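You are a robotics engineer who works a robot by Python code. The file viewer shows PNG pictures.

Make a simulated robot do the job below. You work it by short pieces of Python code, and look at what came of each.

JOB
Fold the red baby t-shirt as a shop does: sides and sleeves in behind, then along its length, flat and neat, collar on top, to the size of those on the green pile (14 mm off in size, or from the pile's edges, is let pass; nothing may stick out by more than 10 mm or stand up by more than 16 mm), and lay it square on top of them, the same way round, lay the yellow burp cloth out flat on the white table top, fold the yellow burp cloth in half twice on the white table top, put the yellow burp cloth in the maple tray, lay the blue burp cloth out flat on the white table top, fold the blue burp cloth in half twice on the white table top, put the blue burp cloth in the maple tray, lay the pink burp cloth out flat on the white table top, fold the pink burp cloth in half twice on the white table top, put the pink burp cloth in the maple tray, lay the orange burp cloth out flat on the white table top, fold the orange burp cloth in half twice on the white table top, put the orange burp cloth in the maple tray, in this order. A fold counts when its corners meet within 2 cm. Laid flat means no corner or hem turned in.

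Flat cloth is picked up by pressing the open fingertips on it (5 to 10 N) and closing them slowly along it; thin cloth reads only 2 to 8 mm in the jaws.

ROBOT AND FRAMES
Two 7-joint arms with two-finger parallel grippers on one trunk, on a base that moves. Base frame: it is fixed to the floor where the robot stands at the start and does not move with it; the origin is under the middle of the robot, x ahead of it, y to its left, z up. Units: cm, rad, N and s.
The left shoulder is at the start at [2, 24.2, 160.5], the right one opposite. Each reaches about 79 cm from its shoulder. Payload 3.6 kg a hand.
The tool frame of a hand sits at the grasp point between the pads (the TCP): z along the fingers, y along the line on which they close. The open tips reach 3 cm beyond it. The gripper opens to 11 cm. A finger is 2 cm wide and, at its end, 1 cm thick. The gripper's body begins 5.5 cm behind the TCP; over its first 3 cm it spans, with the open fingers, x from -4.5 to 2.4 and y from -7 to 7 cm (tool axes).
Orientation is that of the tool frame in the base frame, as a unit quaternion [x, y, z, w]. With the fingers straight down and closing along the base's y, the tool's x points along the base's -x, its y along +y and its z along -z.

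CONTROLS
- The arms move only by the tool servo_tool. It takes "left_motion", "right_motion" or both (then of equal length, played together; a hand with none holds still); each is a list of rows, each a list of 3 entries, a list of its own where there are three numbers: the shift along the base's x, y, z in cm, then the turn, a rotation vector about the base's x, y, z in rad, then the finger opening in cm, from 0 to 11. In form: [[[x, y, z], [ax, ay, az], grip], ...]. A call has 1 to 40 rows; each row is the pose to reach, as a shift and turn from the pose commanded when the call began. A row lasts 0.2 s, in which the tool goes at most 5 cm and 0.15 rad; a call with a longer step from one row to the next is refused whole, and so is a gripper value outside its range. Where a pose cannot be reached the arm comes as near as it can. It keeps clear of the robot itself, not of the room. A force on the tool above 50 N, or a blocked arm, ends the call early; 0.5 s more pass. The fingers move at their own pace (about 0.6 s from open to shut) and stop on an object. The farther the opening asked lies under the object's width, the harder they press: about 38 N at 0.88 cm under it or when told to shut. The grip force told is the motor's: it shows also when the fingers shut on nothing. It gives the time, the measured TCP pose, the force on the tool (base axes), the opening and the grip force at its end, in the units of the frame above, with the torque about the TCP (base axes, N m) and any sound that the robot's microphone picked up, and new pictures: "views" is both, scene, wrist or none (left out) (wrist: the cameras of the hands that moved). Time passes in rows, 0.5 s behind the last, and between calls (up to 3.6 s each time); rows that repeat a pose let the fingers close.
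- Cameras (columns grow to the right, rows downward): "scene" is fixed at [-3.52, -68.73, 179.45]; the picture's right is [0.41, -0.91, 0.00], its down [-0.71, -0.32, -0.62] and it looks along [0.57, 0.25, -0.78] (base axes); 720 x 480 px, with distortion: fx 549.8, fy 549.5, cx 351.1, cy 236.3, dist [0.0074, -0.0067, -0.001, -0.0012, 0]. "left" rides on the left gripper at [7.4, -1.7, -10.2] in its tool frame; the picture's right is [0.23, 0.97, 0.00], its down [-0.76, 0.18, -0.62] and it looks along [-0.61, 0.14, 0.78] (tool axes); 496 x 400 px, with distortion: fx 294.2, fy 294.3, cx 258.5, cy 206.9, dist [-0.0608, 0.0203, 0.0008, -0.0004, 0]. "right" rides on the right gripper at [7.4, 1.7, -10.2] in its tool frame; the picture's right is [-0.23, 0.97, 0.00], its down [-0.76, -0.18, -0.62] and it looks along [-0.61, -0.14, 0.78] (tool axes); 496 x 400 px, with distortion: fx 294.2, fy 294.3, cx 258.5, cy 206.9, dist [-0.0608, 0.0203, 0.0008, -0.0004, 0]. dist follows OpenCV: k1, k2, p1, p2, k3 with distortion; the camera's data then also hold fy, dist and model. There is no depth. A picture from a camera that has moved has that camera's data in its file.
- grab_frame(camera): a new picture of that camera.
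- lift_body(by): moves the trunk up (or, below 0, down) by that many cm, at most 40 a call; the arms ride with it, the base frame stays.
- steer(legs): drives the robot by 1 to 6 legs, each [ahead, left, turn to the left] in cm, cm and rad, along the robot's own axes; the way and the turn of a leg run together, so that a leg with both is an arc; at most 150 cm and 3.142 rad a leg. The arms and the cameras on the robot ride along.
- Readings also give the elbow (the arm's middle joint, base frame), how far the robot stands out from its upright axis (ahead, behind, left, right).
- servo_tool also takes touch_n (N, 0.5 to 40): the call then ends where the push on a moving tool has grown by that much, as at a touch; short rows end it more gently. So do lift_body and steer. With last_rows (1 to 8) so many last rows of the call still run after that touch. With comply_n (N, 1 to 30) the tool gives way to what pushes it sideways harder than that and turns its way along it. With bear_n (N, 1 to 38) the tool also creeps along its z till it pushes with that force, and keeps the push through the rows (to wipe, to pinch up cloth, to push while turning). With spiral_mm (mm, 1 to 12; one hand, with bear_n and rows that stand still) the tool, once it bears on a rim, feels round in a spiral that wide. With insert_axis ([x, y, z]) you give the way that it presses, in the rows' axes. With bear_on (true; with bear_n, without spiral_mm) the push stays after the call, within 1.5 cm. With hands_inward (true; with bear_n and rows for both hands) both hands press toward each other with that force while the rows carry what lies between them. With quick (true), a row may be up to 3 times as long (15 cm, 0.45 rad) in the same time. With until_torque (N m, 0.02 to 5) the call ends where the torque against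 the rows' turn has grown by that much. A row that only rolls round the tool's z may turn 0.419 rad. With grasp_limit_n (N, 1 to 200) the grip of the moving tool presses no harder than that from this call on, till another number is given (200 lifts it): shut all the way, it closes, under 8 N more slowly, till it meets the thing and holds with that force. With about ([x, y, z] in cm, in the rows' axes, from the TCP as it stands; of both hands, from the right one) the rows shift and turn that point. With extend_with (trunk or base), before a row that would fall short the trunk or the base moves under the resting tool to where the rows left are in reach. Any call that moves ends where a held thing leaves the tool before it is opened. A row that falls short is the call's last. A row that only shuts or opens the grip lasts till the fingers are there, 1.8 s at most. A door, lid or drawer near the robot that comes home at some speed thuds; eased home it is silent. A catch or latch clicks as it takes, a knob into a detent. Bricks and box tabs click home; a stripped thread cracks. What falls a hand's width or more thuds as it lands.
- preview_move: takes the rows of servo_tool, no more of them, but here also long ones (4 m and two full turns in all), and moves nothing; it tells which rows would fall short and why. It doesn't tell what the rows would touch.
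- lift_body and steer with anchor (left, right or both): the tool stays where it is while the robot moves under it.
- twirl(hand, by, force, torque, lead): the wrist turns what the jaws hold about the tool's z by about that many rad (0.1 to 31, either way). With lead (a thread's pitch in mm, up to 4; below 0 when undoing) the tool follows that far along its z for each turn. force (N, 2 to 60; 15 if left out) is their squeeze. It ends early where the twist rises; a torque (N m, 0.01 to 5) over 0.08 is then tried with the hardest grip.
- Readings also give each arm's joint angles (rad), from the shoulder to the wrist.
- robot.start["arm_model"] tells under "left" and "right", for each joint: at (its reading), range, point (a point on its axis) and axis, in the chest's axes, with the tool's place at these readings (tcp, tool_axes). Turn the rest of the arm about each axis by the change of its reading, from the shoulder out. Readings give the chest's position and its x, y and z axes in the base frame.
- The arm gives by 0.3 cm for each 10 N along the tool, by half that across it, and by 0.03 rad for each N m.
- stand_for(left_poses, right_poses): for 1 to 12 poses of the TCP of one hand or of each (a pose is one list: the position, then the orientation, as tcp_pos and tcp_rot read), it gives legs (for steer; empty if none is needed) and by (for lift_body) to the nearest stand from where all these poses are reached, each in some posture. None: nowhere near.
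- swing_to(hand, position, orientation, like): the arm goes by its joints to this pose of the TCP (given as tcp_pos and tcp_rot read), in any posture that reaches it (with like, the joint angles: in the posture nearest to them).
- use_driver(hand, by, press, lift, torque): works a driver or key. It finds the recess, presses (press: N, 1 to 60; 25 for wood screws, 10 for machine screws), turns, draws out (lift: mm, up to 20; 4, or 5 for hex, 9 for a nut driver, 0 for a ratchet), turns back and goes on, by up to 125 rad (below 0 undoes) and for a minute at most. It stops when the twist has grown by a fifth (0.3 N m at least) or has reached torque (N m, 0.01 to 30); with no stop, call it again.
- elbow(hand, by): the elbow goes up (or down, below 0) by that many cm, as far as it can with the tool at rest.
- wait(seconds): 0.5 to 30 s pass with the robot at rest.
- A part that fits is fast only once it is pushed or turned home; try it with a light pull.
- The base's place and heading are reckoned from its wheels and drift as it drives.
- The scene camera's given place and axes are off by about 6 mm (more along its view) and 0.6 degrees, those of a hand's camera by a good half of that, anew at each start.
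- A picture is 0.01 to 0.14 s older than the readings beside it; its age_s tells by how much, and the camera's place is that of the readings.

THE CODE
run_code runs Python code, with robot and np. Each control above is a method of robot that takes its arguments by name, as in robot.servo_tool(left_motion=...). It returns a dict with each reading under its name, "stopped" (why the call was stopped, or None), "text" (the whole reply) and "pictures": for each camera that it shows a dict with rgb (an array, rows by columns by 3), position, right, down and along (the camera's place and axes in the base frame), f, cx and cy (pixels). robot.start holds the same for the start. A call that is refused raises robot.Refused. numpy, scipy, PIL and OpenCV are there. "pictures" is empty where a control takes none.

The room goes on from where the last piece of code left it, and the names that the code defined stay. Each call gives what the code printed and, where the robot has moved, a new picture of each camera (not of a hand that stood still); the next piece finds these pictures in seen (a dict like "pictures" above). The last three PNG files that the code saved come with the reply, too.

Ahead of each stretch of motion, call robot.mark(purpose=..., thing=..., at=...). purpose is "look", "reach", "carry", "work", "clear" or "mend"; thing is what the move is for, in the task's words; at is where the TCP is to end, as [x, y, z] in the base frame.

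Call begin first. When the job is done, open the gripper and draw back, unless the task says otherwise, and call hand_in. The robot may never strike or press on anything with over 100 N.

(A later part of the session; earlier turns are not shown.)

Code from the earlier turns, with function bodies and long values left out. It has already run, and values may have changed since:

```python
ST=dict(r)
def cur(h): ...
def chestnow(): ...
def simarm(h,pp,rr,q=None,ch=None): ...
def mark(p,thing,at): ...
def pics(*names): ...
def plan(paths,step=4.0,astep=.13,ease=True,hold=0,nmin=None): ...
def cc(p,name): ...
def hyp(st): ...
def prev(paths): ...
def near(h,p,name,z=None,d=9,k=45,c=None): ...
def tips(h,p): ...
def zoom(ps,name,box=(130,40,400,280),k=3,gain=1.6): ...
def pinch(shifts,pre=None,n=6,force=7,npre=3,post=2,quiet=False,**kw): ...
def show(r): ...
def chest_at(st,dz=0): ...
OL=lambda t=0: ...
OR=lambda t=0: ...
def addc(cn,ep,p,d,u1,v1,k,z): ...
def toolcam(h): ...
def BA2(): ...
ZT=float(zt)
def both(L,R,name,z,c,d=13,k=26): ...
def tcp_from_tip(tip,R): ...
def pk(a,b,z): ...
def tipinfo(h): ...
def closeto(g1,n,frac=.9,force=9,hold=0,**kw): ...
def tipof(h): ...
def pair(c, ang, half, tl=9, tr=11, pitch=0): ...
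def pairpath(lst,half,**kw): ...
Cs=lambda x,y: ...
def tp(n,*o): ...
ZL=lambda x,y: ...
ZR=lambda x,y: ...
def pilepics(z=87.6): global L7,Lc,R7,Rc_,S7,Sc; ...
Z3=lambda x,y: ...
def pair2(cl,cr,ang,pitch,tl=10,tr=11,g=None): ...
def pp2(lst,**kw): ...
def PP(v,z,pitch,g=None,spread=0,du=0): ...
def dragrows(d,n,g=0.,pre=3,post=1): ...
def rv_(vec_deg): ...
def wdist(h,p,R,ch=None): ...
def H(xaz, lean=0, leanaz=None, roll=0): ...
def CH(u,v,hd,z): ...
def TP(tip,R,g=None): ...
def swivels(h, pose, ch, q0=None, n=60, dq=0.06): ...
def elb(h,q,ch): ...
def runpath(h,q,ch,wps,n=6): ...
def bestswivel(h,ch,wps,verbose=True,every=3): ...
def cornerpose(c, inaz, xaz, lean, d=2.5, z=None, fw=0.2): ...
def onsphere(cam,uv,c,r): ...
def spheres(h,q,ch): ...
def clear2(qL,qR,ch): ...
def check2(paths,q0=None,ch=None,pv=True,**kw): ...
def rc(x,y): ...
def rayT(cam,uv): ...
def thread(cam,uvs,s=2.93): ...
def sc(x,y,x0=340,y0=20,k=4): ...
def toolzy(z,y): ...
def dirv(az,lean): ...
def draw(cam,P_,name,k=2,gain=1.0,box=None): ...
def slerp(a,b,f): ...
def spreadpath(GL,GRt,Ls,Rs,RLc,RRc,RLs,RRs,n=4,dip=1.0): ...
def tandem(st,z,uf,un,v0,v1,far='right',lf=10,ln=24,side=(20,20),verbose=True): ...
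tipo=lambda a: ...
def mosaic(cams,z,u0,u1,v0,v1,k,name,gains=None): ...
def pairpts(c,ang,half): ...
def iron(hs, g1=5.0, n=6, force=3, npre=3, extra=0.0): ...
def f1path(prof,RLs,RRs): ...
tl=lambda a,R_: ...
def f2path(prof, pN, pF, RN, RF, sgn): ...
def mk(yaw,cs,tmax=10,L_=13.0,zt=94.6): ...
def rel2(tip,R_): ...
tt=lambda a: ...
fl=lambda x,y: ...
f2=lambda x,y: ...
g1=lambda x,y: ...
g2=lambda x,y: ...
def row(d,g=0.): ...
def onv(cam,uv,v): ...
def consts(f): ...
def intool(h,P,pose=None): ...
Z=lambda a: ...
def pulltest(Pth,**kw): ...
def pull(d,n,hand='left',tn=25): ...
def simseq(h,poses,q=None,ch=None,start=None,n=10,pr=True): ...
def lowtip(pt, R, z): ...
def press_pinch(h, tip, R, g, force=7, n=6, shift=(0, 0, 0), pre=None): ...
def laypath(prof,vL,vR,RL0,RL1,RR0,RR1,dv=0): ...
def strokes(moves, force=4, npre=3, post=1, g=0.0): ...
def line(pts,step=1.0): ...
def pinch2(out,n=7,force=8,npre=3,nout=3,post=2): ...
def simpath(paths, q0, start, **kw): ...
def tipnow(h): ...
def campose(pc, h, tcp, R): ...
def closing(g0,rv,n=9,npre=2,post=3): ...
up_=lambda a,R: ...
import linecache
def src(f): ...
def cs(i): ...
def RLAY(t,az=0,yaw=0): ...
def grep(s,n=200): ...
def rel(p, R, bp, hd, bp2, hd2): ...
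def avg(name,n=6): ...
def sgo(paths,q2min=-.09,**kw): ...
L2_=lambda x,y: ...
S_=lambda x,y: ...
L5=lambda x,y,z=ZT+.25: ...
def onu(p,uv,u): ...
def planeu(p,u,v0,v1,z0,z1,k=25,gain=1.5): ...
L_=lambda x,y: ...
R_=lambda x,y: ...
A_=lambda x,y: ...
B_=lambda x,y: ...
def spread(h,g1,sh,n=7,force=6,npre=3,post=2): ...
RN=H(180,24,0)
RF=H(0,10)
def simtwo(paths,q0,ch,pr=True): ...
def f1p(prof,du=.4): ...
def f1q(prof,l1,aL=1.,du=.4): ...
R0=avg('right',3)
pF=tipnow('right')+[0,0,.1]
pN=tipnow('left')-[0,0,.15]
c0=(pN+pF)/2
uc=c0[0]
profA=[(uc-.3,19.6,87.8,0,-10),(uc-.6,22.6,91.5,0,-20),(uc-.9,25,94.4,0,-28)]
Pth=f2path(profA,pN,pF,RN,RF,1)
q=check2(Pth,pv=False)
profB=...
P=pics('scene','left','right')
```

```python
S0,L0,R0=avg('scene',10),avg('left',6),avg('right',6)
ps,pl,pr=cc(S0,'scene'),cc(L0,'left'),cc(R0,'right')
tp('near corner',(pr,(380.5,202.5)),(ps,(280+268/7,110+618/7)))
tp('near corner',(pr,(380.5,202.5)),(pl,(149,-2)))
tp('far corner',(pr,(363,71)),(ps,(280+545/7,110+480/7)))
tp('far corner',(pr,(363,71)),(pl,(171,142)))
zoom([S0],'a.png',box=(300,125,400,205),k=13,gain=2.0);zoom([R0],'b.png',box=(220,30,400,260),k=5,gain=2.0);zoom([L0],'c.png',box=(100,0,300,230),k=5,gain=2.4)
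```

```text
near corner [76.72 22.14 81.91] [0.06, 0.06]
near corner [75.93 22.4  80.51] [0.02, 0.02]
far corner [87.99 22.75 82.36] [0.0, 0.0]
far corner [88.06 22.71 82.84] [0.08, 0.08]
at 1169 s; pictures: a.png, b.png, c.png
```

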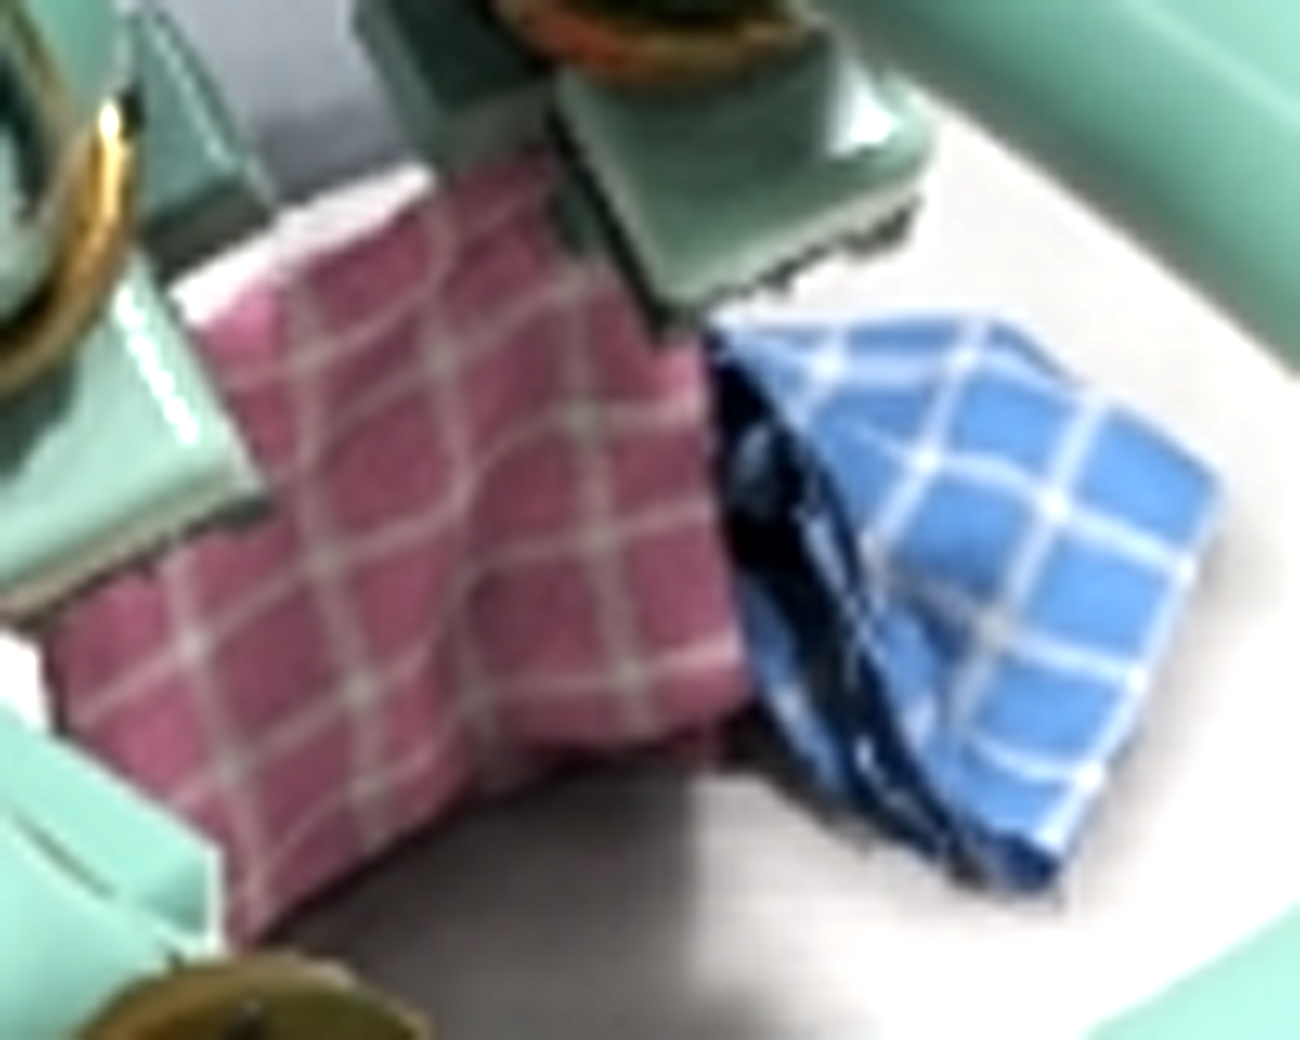

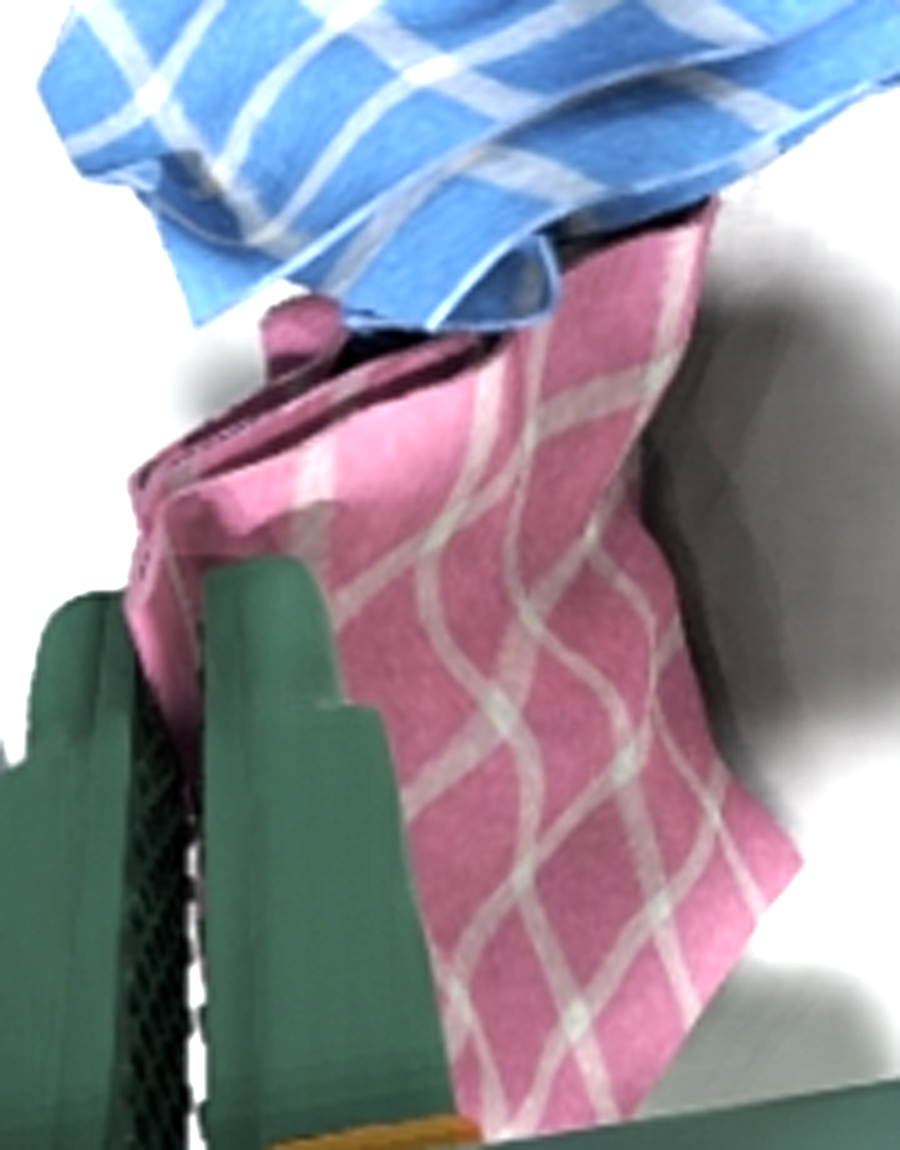

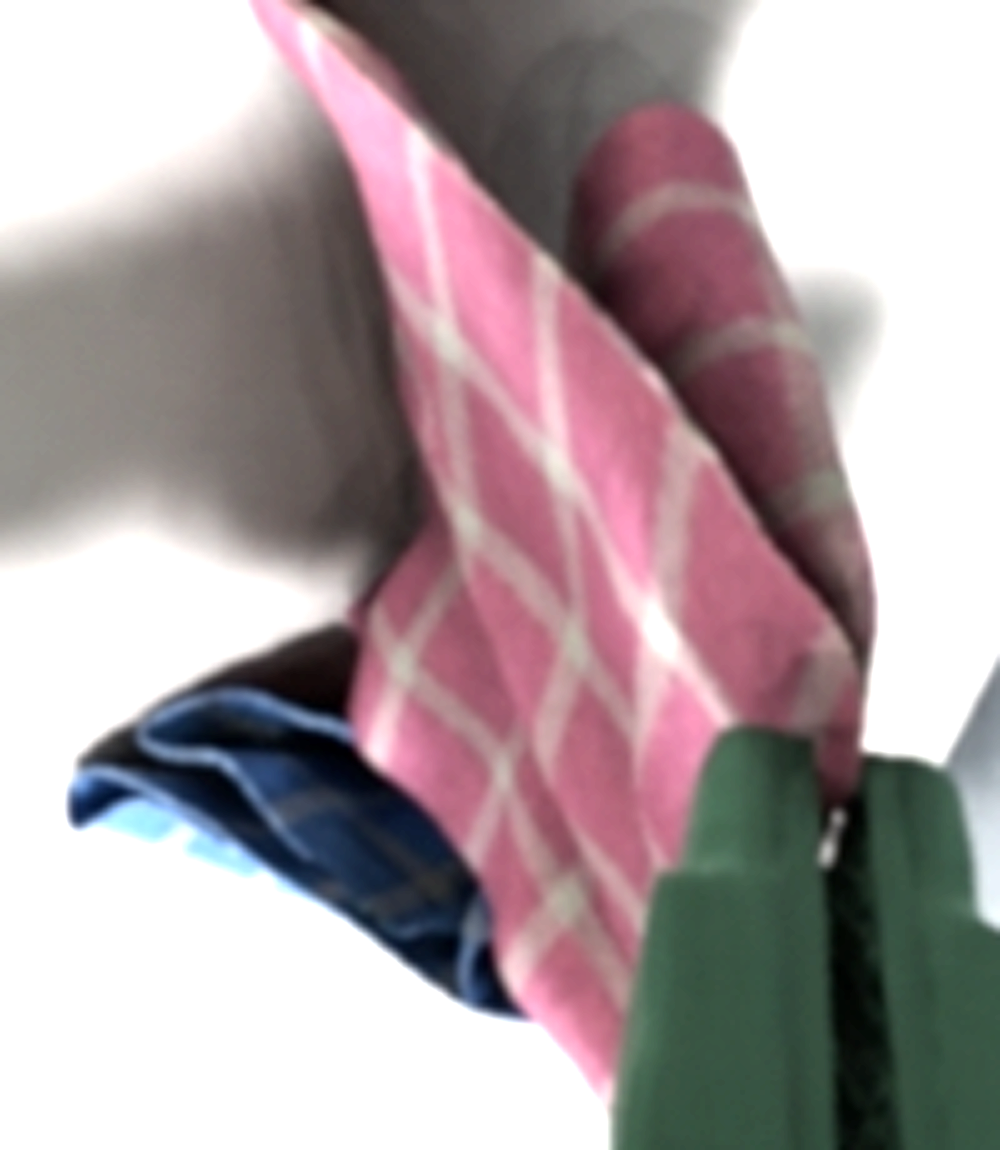

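```python
def boxclear(paths,lo,hi,q0=None,ch=None,**kw):
    rows,ab=plan(paths,**kw);ch=ch or chestnow();out={}
    for h in rows:
        Q,El,err=simarm(h,*ab[h],q=(q0 or {}).get(h,ST[h+'_joint angles']),ch=ch);sp=np.array([spheres(h,x,ch) for x in Q])
        d=np.linalg.norm(np.maximum(np.maximum(np.array(lo)-sp[...,:3],sp[...,:3]-np.array(hi)),0),axis=-1)-sp[...,3]
        i=np.unravel_index(d.argmin(),d.shape);out[h]=(round(float(d.min()),1),int(i[0]),int(i[1]))
    return out
PILE=([65,-22.3,80],[81.5,-3.7,88.2])
for tend in(-16,-22):
    profB=[(uc-.9,26.3,94.9,0,-28),(uc-.9,24.6,94.8,0,-28),(uc-.9,22,94.1,0,-28),(uc-.9,19.3,92.6,0,-28),(uc-.9,16.5,90.4,0,-27),(uc-.9,13.8,87.8,0,-25),(uc-.9,11.2,85,0,(tend-25)/2),(uc-.9,9,82.8,0,tend),(uc-.9,7.8,81.8,0,tend),(uc-.9,7.2,81.5,0,tend)]
    Pth=f2path(profB,pN,pF,RN,RF,1);check2(Pth,pv=False,step=2.5);print(boxclear(Pth,*PILE,step=2.5))
```

```text
left q_end [ 0.16 -0.02 -1.    1.84  0.3  -2.13  1.27] elb [46.1 19.9 94.6] | arm max v 29.1, elbow min z 94.5, q2min -0.03 q4min 1.84 q6 -2.60..-2.13 err 0.0
  right q_end [ 1.19  0.41 -1.75  1.73  1.17 -1.24 -0.95] elb [ 83.9 -26.  111.6] | arm max v 28.5, elbow min z 111.6, q2min 0.00 q4min 1.40 q6 -1.27..-1.22 err 0.0
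  clearance 2.7 (19, 13) row 11
{'left': (1.1, 11, 14), 'right': (1.3, 11, 19)}
  left q_end [ 0.17 -0.06 -1.04  1.77  0.24 -2.19  1.3 ] elb [46.7 18.8 94.7] | arm max v 29.1, elbow min z 94.5, q2min -0.06 q4min 1.77 q6 -2.60..-2.19 err 0.0
  right q_end [ 1.14  0.48 -1.72  1.76  1.06 -1.12 -0.99] elb [ 83.2 -28.2 110.8] | arm max v 28.4, elbow min z 110.8, q2min 0.00 q4min 1.41 q6 -1.27..-1.12 err 0.0
  clearance 2.7 (19, 13) row 12
{'left': (0.1, 12, 13), 'right': (0.3, 12, 19)}
at 1169 s; pictures: none, as the robot has not moved
```

```python
PB=[(23,94.4,93.3,-25),(20.7,94.1,92.7,-24),(18.5,92.9,91.6,-24),(16.2,90.8,89.7,-24),(13.8,88.2,87.3,-22),(11.5,85.5,84.9,-19),(9.5,83.1,82.7,-15),(8.3,81.9,81.7,-14),(7.6,81.55,81.35,-14)]
uN,uF=tipnow('left')[0],tipnow('right')[0];print(uN,uF)
Pth={'left':[TP([uN+.05,v_-.1,zn],rv_([-t,0,0])*RN,0) for v_,zn,zf,t in PB],'right':[TP([uF-.05,v_+.1,zf],rv_([-t,0,0])*RF,0) for v_,zn,zf,t in PB]}
check2(Pth,pv=True,step=2.2);print(boxclear(Pth,*PILE,step=2.2))
mark('work','pink burp cloth',Pth['left'][-1][0])
r=sgo(Pth,step=[2.2]*7+[1.5,1.0],cmin=1.5)
S0,L0,R0=avg('scene',5),avg('left',5),avg('right',4)
zoom([L0,R0],'a.png',box=(0,0,496,300),k=2,gain=1.7)
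mosaic([cc(S0,'scene'),cc(L0,'left'),cc(R0,'right')],ZT+1,70,106,0,36,18,'m.png',gains=[1.3,1.6,1.3])
```

```text
76.43044938358034 86.25564470492095
13 rows: every row is in reach
  left q_end [ 0.15 -0.   -0.98  1.87  0.32 -2.1   1.25] elb [45.8 20.6 94.5] | arm max v 28.3, elbow min z 94.4, q2min -0.06 q4min 1.87 q6 -2.59..-2.10 err 0.0
  right q_end [ 1.2   0.38 -1.76  1.69  1.2  -1.28 -0.95] elb [ 84.  -24.9 111.7] | arm max v 27.0, elbow min z 111.7, q2min 0.05 q4min 1.45 q6 -1.31..-1.26 err 0.0
  clearance 2.9 (19, 13) row 11
{'left': (1.8, 12, 14), 'right': (2.0, 12, 19)}
t=1171.7 stopped: None
  > stops so far: 4, the hardest at 51 N
  left [75.22  6.9  84.37] z [ 0.41  0.22 -0.89] F [ 0.26 -0.18 -0.2 ] op 0.28 38.3 elb [45.83 20.58 94.31] q [ 0.15  0.   -0.97  1.87  0.31 -2.1   1.24]
  right [85.56  6.98 84.19] z [ 0.17  0.24 -0.95] F [ 0.65 -0.88  2.6 ] op 0.41 7.3 elb [ 84.24 -24.95 111.76] q [ 1.22  0.38 -1.78  1.7   1.2  -1.27 -0.94]
at 1172 s; pictures: scene, right, left, a.png, m.png
```

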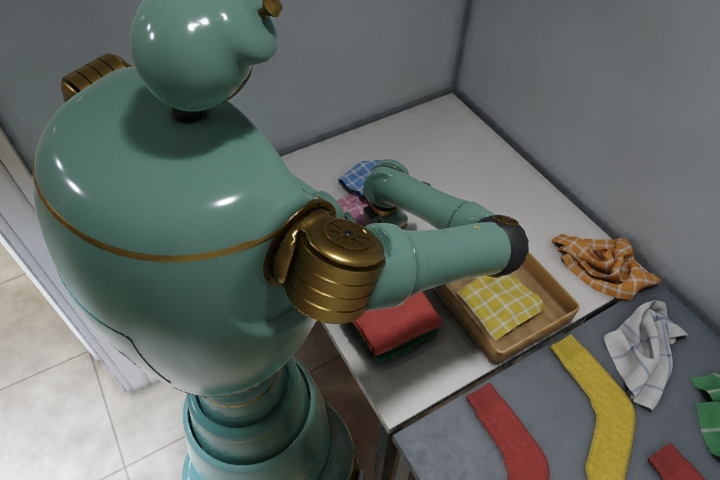

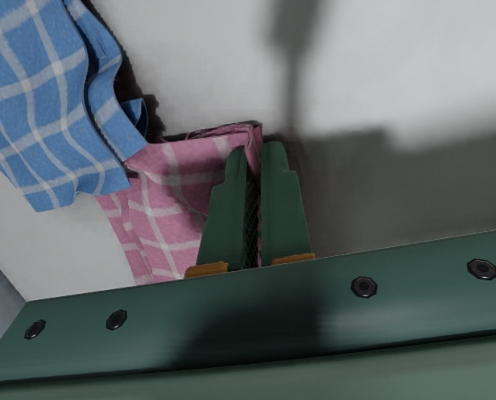

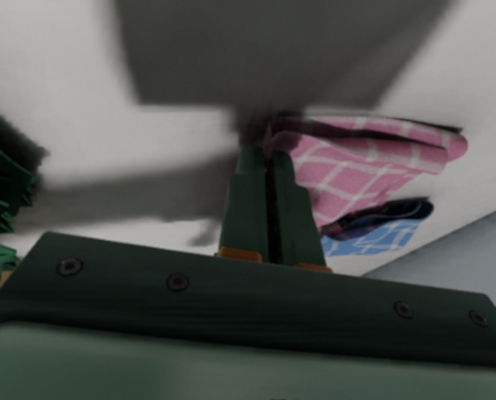

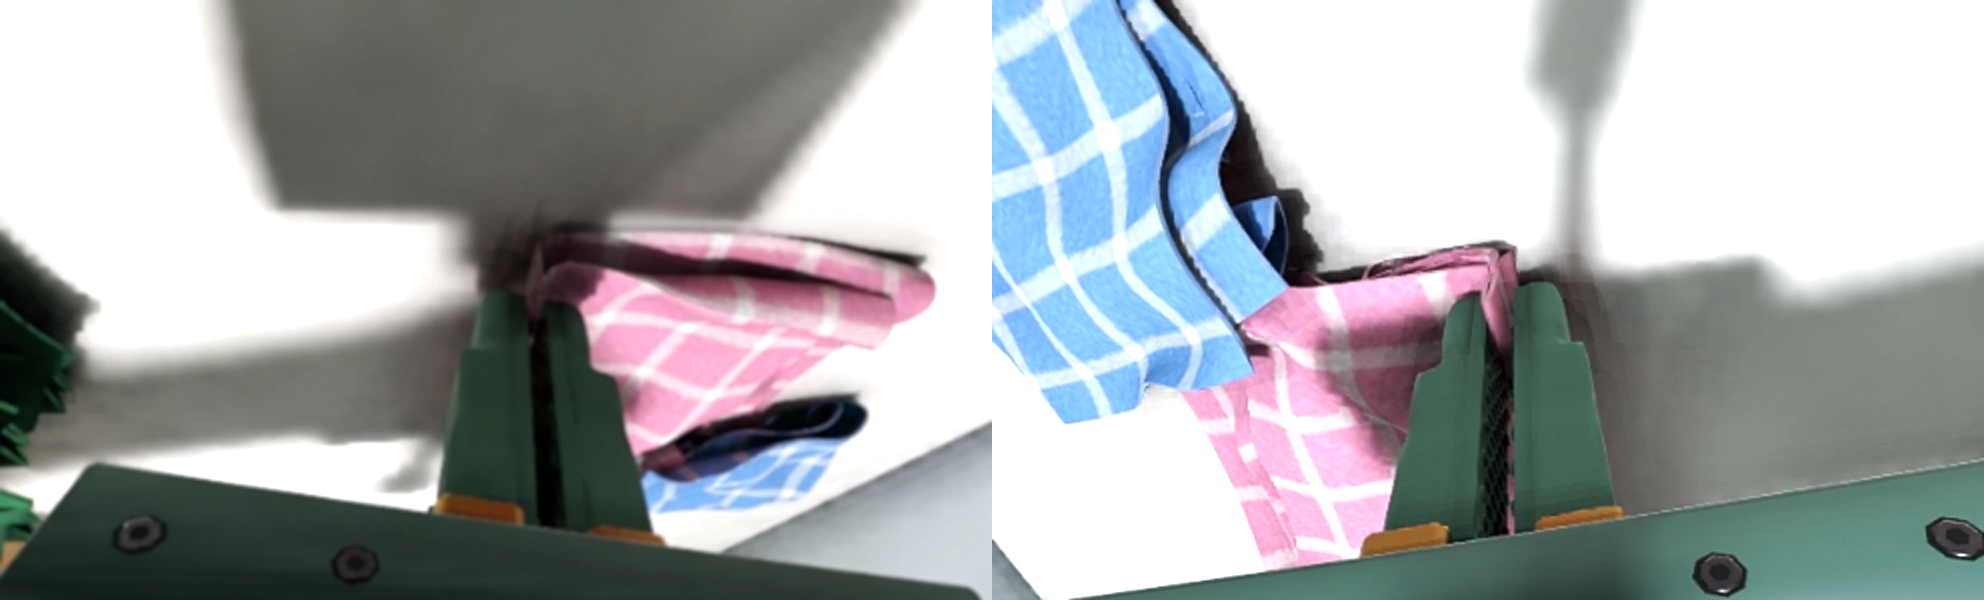

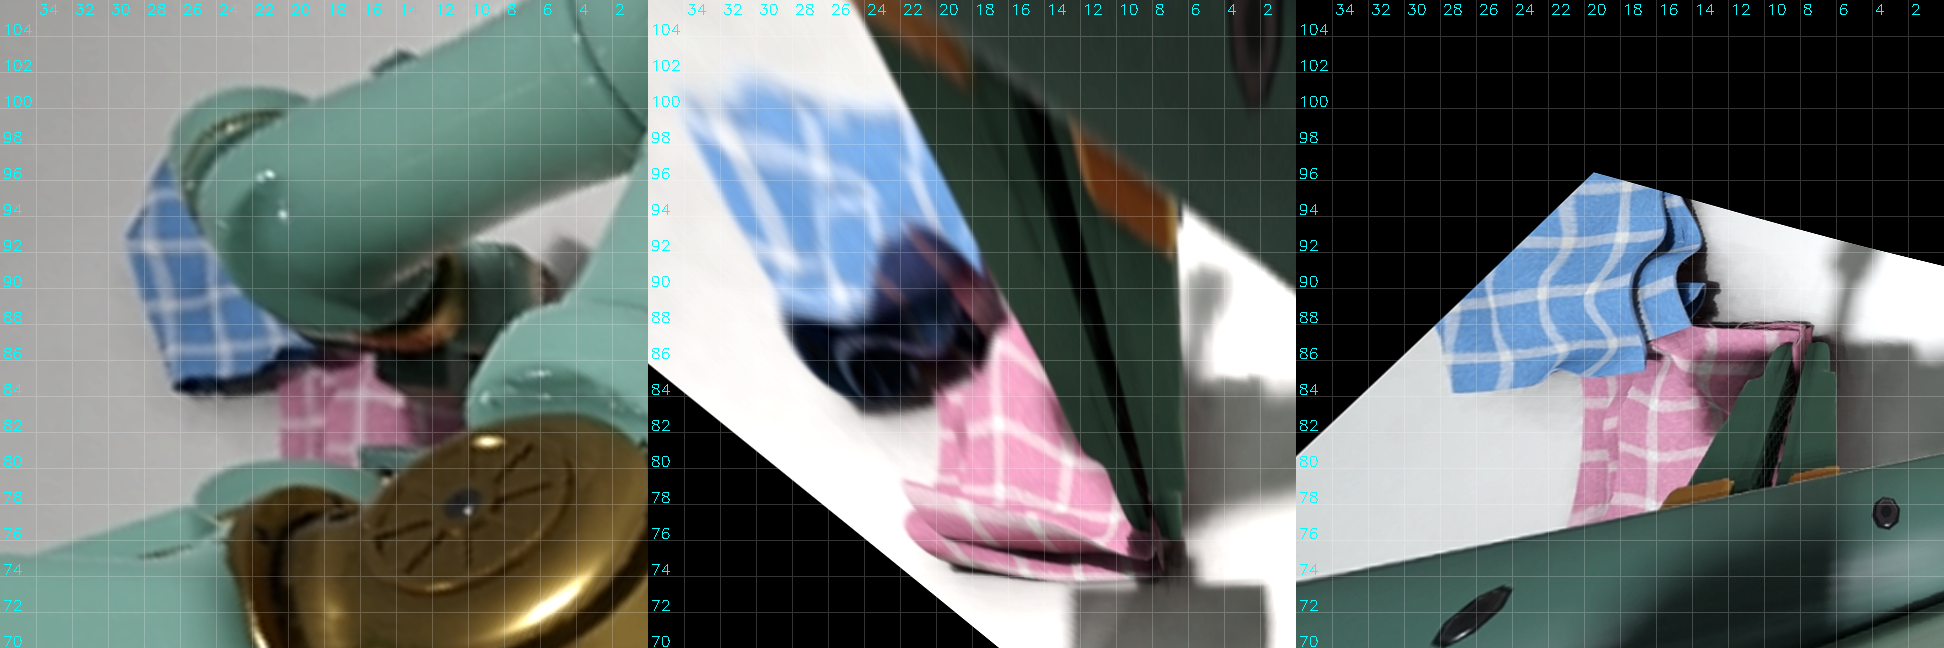

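```python
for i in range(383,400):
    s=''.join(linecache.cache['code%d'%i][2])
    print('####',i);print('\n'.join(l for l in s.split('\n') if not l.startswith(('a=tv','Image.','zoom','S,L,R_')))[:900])
zoom([R0],'b.png',box=(40,60,300,290),k=6,gain=1.5);zoom([L0],'c.png',box=(240,90,496,270),k=6,gain=2)
```

```text
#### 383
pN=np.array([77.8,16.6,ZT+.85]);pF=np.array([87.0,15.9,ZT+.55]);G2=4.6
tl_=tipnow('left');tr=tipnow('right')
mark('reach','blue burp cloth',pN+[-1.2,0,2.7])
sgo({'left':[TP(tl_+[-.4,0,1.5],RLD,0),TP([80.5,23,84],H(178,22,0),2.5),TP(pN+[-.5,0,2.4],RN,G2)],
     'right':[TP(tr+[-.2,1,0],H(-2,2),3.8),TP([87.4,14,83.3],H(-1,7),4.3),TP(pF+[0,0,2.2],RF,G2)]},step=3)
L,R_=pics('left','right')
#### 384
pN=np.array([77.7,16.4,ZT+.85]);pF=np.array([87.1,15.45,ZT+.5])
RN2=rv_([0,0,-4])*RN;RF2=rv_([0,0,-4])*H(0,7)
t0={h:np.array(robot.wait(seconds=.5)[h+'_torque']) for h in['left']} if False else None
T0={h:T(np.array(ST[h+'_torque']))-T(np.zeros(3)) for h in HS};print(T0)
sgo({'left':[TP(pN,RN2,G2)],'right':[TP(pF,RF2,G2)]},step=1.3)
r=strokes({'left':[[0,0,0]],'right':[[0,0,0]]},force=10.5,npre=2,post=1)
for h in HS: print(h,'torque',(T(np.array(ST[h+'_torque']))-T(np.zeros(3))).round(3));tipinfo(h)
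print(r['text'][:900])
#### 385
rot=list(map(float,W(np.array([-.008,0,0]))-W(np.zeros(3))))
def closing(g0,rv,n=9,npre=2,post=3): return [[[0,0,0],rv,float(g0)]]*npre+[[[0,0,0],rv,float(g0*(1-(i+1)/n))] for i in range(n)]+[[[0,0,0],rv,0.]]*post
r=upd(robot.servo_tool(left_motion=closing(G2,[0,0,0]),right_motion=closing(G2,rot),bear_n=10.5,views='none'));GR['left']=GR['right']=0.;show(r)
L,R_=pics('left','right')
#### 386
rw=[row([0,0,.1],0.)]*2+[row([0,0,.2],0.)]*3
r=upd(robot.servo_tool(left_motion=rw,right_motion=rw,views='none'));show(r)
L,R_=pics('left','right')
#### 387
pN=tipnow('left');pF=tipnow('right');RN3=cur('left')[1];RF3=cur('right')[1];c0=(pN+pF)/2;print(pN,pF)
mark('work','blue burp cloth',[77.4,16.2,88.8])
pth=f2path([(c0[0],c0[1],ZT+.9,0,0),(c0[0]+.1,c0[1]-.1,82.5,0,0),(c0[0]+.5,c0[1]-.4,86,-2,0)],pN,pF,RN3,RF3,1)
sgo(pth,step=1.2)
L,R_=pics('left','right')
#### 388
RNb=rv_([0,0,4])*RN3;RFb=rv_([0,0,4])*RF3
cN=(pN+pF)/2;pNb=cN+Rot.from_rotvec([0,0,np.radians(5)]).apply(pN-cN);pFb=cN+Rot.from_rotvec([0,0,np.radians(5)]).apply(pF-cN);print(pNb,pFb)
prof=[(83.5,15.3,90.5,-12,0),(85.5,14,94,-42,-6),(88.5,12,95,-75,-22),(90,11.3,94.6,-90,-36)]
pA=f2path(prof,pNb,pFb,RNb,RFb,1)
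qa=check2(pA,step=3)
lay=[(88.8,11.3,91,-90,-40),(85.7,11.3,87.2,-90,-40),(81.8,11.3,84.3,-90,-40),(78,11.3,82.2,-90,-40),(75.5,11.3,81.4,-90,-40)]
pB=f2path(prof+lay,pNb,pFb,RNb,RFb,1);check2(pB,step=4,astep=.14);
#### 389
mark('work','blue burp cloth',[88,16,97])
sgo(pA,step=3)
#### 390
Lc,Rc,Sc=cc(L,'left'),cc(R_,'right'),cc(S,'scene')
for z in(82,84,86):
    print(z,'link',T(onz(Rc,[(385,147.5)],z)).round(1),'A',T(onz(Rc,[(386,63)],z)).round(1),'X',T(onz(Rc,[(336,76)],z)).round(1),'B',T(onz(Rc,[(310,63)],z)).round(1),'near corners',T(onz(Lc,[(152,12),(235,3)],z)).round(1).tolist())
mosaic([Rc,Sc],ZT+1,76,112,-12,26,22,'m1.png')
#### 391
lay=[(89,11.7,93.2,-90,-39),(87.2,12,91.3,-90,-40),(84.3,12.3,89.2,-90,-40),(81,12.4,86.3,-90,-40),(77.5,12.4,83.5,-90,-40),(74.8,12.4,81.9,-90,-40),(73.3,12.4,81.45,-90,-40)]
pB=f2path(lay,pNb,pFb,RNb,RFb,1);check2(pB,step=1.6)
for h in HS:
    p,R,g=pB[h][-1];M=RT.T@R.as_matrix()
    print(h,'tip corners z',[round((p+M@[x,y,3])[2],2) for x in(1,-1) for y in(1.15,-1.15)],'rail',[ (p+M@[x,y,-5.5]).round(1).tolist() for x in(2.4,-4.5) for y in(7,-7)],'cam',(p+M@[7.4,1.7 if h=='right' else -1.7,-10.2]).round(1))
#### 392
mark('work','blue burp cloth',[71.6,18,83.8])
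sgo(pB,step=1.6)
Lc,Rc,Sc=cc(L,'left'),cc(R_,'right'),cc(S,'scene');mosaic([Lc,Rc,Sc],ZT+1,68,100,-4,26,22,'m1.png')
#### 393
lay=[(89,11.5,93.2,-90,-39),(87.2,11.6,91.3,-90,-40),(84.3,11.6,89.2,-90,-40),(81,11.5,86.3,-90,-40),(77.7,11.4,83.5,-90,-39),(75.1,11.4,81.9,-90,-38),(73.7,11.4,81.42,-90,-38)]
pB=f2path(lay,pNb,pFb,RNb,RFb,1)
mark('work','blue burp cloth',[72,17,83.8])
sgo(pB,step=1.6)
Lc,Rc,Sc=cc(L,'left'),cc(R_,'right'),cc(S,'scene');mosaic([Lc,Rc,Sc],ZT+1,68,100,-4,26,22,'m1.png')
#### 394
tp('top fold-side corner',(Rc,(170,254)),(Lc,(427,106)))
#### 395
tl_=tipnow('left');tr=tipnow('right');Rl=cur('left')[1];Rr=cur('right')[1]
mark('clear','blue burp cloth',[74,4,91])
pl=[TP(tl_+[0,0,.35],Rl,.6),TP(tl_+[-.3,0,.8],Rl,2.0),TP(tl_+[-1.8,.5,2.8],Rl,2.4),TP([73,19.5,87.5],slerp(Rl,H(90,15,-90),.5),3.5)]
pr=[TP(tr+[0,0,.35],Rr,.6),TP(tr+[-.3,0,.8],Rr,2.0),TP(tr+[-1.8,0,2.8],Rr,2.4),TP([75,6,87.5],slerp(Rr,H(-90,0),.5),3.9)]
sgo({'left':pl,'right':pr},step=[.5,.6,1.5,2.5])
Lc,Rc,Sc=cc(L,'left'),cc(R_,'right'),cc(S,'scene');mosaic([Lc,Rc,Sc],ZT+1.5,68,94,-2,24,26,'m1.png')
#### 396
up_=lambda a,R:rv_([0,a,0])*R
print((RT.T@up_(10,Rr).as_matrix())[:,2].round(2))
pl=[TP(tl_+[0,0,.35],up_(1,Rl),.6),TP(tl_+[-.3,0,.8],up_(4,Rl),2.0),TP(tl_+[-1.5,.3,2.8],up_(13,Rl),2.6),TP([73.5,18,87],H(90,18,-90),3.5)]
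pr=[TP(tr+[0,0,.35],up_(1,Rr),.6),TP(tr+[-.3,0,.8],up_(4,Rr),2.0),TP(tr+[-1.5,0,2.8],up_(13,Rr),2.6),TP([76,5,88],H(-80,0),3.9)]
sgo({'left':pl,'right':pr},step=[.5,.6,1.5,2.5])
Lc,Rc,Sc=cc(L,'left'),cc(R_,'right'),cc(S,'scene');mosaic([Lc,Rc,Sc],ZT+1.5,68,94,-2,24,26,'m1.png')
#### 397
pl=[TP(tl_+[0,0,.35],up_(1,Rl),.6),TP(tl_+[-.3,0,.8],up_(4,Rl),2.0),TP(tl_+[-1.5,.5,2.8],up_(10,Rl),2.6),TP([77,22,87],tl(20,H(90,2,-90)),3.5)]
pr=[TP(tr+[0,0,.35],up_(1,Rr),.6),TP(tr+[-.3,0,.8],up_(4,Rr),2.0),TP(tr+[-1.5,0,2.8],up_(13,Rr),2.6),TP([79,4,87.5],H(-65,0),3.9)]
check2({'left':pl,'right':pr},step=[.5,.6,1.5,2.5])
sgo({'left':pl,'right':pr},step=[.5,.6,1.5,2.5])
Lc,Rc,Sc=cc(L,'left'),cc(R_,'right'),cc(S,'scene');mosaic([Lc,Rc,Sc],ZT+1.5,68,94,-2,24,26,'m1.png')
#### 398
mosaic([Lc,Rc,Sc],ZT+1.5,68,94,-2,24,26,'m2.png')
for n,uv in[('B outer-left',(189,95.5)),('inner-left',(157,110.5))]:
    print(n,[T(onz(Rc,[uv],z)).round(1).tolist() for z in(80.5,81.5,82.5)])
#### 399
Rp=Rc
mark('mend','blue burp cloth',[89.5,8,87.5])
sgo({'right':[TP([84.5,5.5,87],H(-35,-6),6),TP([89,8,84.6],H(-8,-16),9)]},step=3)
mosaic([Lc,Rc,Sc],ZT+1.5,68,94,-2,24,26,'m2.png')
at 1172 s; pictures: b.png, c.png
```

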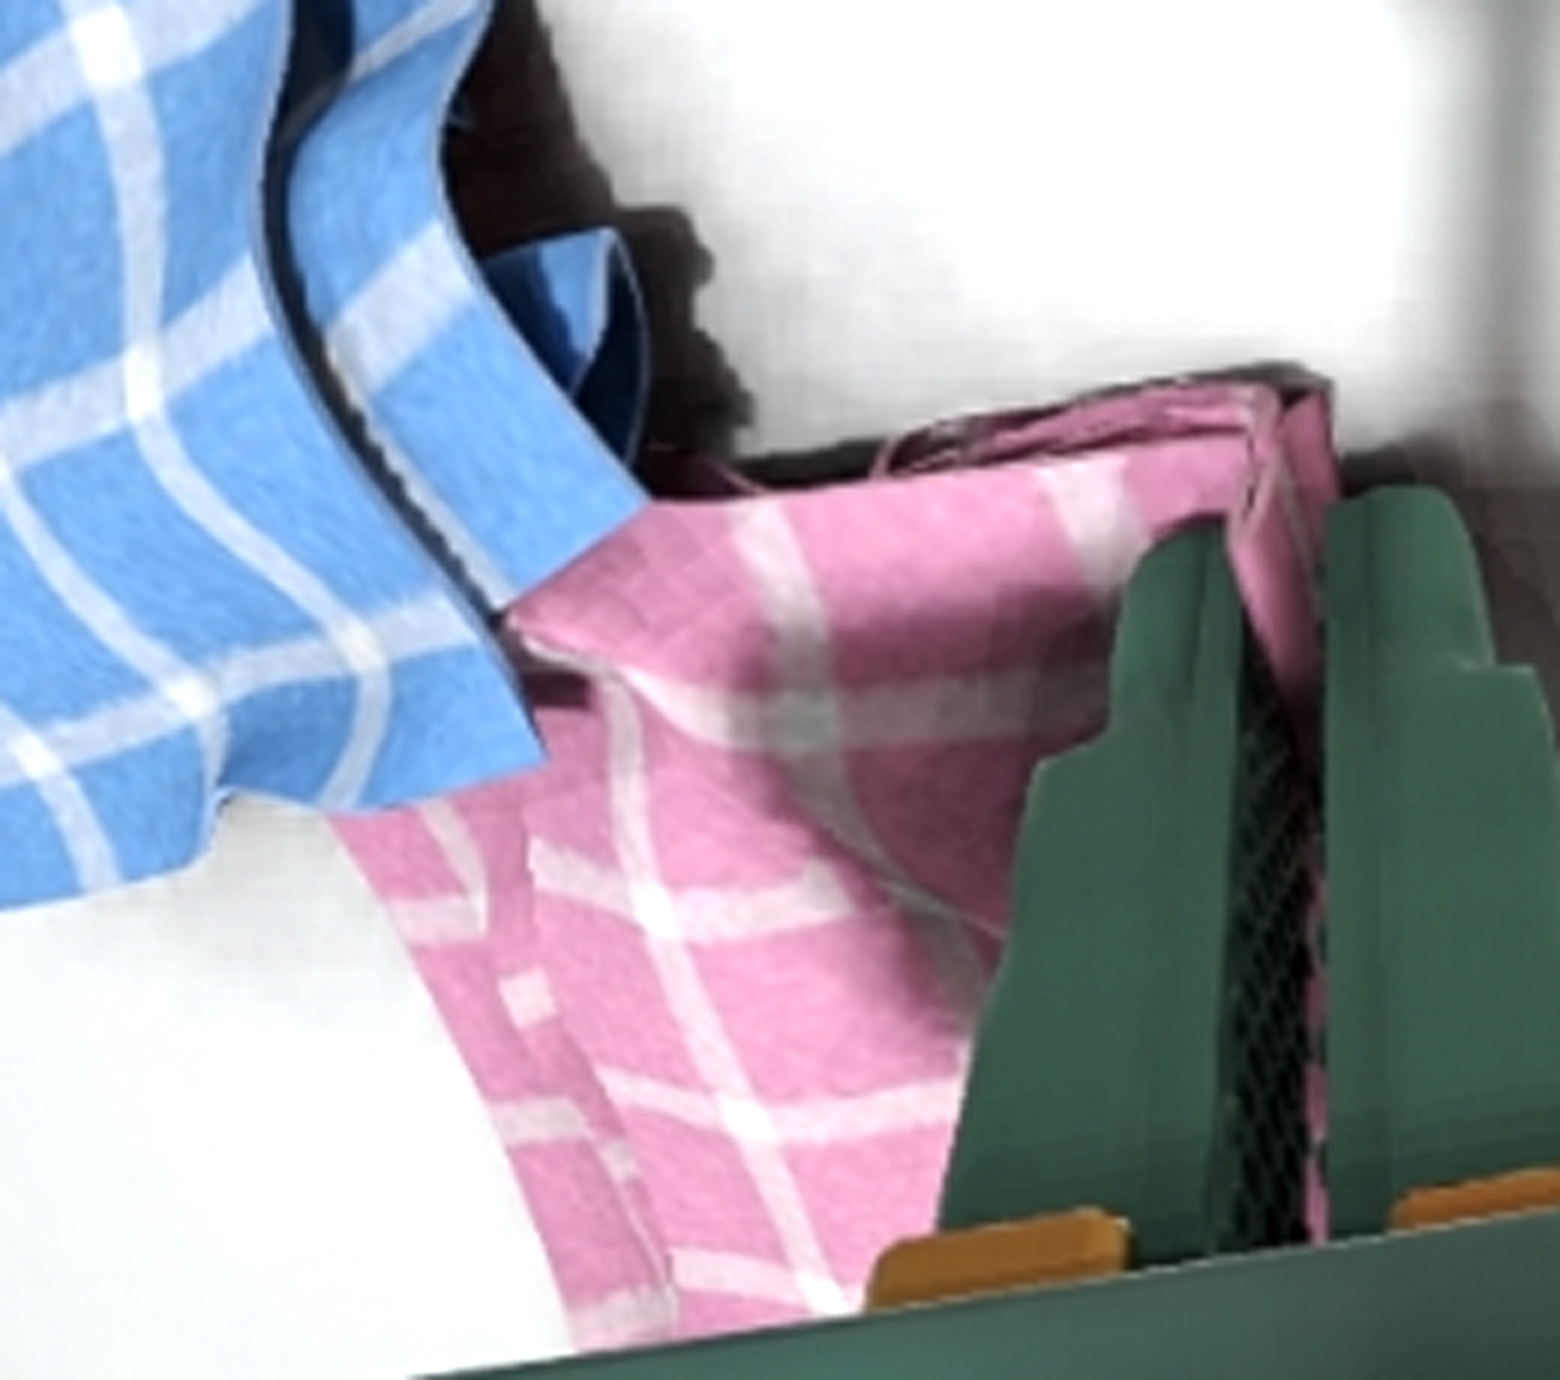

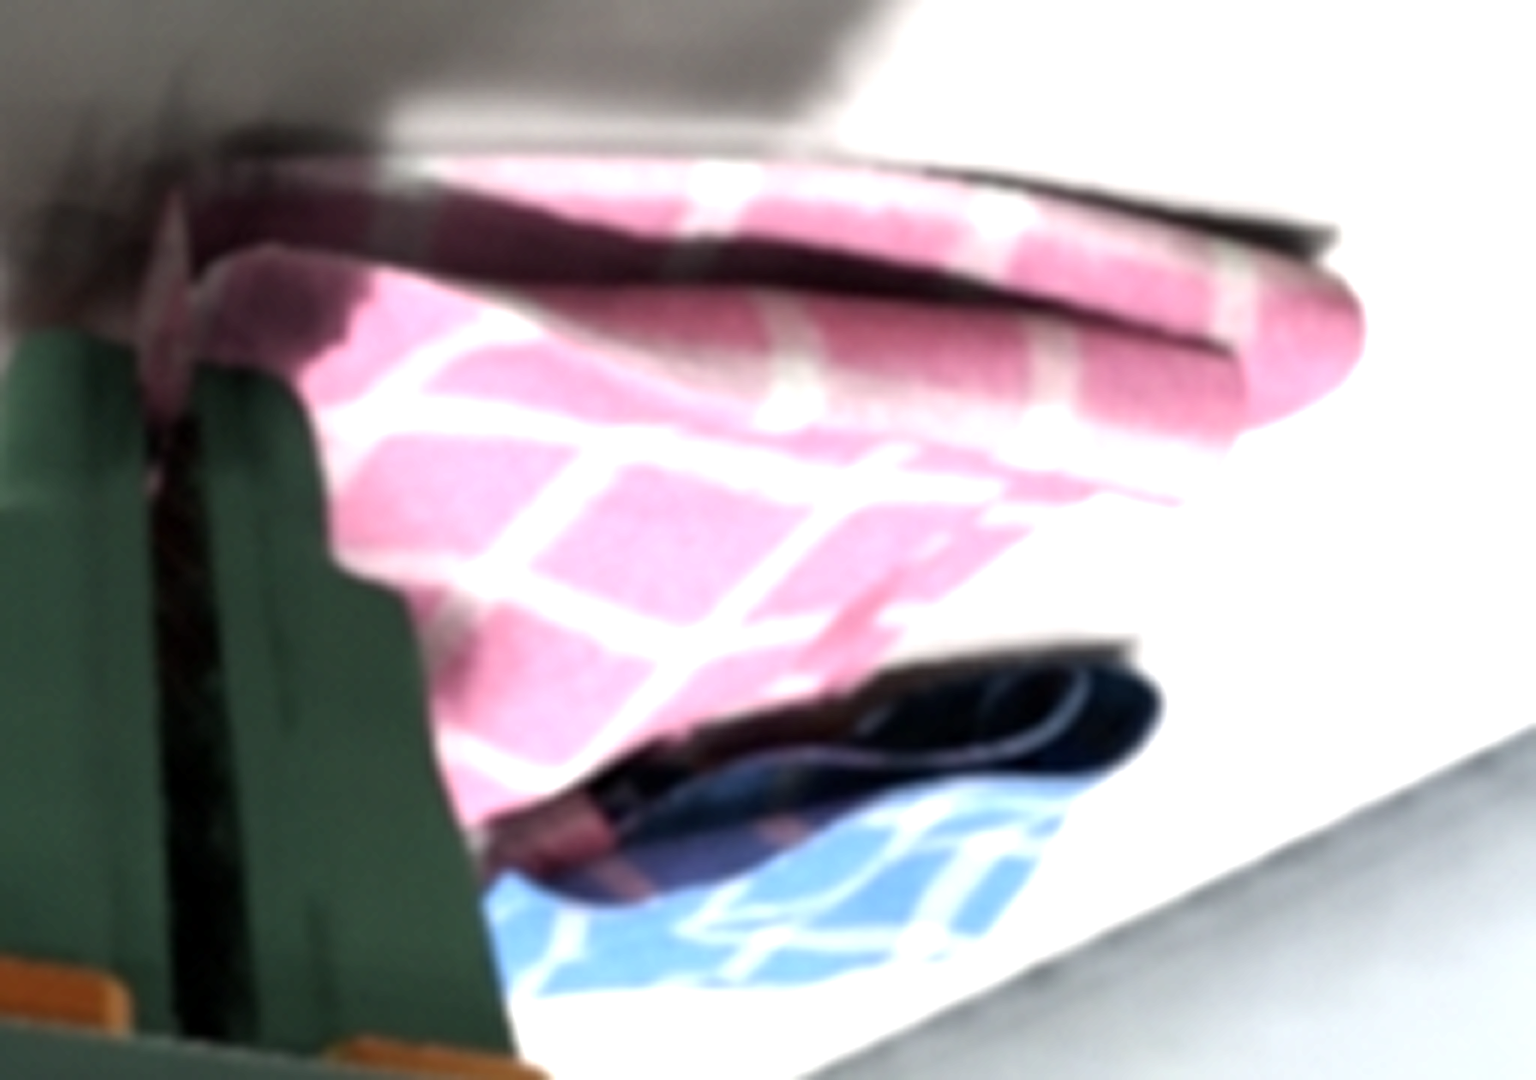

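```python
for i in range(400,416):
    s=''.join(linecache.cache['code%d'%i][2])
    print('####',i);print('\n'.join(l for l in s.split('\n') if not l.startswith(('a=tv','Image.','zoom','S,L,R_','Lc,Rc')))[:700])
pl,pr=cc(L0,'left'),cc(R0,'right')
tp('link crest',(pr,(40+510/6,60+622/6)),(pl,(240+478/6,90+835/6)))
tp('near top end',(pl,(240+1245/6,90+400/6)),(cc(S0,'scene'),(340,207)))
```

```text
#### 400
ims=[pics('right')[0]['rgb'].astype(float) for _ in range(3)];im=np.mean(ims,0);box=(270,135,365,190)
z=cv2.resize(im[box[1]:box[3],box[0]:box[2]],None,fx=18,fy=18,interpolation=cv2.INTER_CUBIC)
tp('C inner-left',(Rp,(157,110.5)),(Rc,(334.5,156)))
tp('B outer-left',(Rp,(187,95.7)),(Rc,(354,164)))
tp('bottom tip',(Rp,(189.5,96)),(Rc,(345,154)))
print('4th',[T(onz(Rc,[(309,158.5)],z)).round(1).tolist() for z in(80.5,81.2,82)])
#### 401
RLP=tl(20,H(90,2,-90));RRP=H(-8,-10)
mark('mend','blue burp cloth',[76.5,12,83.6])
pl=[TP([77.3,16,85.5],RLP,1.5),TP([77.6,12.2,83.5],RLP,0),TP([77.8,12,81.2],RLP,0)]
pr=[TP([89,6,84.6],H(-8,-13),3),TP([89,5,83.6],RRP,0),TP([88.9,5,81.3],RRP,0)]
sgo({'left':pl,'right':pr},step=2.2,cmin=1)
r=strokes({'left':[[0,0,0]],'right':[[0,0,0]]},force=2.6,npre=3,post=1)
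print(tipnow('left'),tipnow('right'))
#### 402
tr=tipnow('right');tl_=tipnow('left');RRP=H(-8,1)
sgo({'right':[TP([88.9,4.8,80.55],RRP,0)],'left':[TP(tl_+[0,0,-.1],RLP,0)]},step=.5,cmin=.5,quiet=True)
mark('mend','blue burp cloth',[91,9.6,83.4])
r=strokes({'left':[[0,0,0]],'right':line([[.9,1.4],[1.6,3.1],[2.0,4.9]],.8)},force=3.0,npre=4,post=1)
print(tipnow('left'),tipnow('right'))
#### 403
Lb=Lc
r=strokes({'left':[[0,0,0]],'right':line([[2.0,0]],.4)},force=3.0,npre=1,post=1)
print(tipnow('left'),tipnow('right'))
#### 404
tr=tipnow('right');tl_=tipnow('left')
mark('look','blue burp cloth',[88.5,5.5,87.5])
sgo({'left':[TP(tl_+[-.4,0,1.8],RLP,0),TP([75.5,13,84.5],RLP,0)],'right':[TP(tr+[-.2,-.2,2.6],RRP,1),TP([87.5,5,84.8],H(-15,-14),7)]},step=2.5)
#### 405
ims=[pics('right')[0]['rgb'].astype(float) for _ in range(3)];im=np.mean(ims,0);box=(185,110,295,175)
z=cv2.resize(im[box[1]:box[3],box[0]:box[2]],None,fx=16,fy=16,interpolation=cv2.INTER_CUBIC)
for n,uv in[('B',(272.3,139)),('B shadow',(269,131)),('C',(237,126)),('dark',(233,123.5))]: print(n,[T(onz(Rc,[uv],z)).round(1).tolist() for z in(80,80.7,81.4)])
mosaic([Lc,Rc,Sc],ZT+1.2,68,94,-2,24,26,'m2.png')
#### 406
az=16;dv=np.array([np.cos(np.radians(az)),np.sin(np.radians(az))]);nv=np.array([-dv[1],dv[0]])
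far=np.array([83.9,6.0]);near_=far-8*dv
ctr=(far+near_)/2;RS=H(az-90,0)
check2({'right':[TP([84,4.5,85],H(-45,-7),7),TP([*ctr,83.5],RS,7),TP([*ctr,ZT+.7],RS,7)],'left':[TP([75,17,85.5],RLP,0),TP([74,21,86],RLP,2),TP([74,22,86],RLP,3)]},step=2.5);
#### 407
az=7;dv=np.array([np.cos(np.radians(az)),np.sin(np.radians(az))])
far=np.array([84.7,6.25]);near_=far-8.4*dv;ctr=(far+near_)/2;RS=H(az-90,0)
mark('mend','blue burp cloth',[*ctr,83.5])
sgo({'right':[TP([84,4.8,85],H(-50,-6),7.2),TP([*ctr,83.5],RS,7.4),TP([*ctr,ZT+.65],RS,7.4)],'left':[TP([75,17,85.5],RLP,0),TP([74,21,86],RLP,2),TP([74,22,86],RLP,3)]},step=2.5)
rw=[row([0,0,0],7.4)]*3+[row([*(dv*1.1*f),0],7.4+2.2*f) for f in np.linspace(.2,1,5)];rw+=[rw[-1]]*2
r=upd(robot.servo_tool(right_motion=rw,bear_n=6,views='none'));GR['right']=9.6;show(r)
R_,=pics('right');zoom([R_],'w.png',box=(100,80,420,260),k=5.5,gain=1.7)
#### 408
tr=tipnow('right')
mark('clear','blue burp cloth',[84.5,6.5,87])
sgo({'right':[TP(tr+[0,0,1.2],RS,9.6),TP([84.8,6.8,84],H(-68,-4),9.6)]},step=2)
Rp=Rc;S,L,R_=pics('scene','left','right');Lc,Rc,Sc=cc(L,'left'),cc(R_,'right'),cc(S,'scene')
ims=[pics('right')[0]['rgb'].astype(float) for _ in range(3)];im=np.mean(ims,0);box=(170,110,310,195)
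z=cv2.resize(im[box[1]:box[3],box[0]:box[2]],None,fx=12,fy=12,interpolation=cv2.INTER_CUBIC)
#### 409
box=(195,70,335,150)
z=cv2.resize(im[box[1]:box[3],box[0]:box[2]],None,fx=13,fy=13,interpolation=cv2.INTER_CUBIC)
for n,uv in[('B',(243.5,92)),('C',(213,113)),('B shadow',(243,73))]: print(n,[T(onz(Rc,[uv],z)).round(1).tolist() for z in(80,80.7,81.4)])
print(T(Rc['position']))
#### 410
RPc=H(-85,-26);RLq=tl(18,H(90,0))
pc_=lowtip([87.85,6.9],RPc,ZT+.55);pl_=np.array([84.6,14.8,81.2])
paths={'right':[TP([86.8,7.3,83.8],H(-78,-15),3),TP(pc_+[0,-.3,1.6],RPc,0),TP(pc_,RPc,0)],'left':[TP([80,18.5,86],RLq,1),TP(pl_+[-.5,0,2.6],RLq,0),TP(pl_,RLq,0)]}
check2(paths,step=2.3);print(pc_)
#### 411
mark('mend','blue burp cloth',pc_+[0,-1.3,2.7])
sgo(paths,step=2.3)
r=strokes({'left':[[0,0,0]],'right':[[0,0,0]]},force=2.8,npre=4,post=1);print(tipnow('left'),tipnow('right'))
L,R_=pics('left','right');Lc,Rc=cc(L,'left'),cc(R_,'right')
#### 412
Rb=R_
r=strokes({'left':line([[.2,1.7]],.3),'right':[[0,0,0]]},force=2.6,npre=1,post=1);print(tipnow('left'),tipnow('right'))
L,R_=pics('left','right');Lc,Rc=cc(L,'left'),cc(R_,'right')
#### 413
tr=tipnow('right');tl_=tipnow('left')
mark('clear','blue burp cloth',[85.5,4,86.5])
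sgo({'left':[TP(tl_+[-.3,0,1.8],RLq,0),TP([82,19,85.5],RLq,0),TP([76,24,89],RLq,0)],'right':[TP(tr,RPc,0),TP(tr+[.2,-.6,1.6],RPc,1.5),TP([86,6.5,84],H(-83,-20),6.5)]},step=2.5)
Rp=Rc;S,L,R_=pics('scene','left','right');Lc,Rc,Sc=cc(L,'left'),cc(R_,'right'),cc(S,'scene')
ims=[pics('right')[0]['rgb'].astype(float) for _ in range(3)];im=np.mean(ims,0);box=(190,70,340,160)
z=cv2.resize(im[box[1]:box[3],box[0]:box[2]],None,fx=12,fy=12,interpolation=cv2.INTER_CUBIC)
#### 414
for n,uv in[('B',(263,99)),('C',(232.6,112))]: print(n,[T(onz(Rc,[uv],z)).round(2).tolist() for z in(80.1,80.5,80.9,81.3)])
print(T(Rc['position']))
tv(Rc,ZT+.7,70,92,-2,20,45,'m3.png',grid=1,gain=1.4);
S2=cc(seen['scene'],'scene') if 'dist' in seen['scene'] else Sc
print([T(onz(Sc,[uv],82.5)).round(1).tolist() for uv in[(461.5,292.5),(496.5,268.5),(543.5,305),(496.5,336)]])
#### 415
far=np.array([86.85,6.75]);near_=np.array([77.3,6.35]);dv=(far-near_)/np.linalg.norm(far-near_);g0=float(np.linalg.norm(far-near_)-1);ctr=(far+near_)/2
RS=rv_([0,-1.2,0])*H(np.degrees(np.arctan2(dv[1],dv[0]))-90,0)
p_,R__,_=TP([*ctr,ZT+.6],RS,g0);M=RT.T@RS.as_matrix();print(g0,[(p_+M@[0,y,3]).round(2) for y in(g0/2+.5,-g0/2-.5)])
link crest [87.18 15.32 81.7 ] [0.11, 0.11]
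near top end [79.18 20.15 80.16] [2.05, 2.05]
at 1172 s; pictures: none, as the robot has not moved
```

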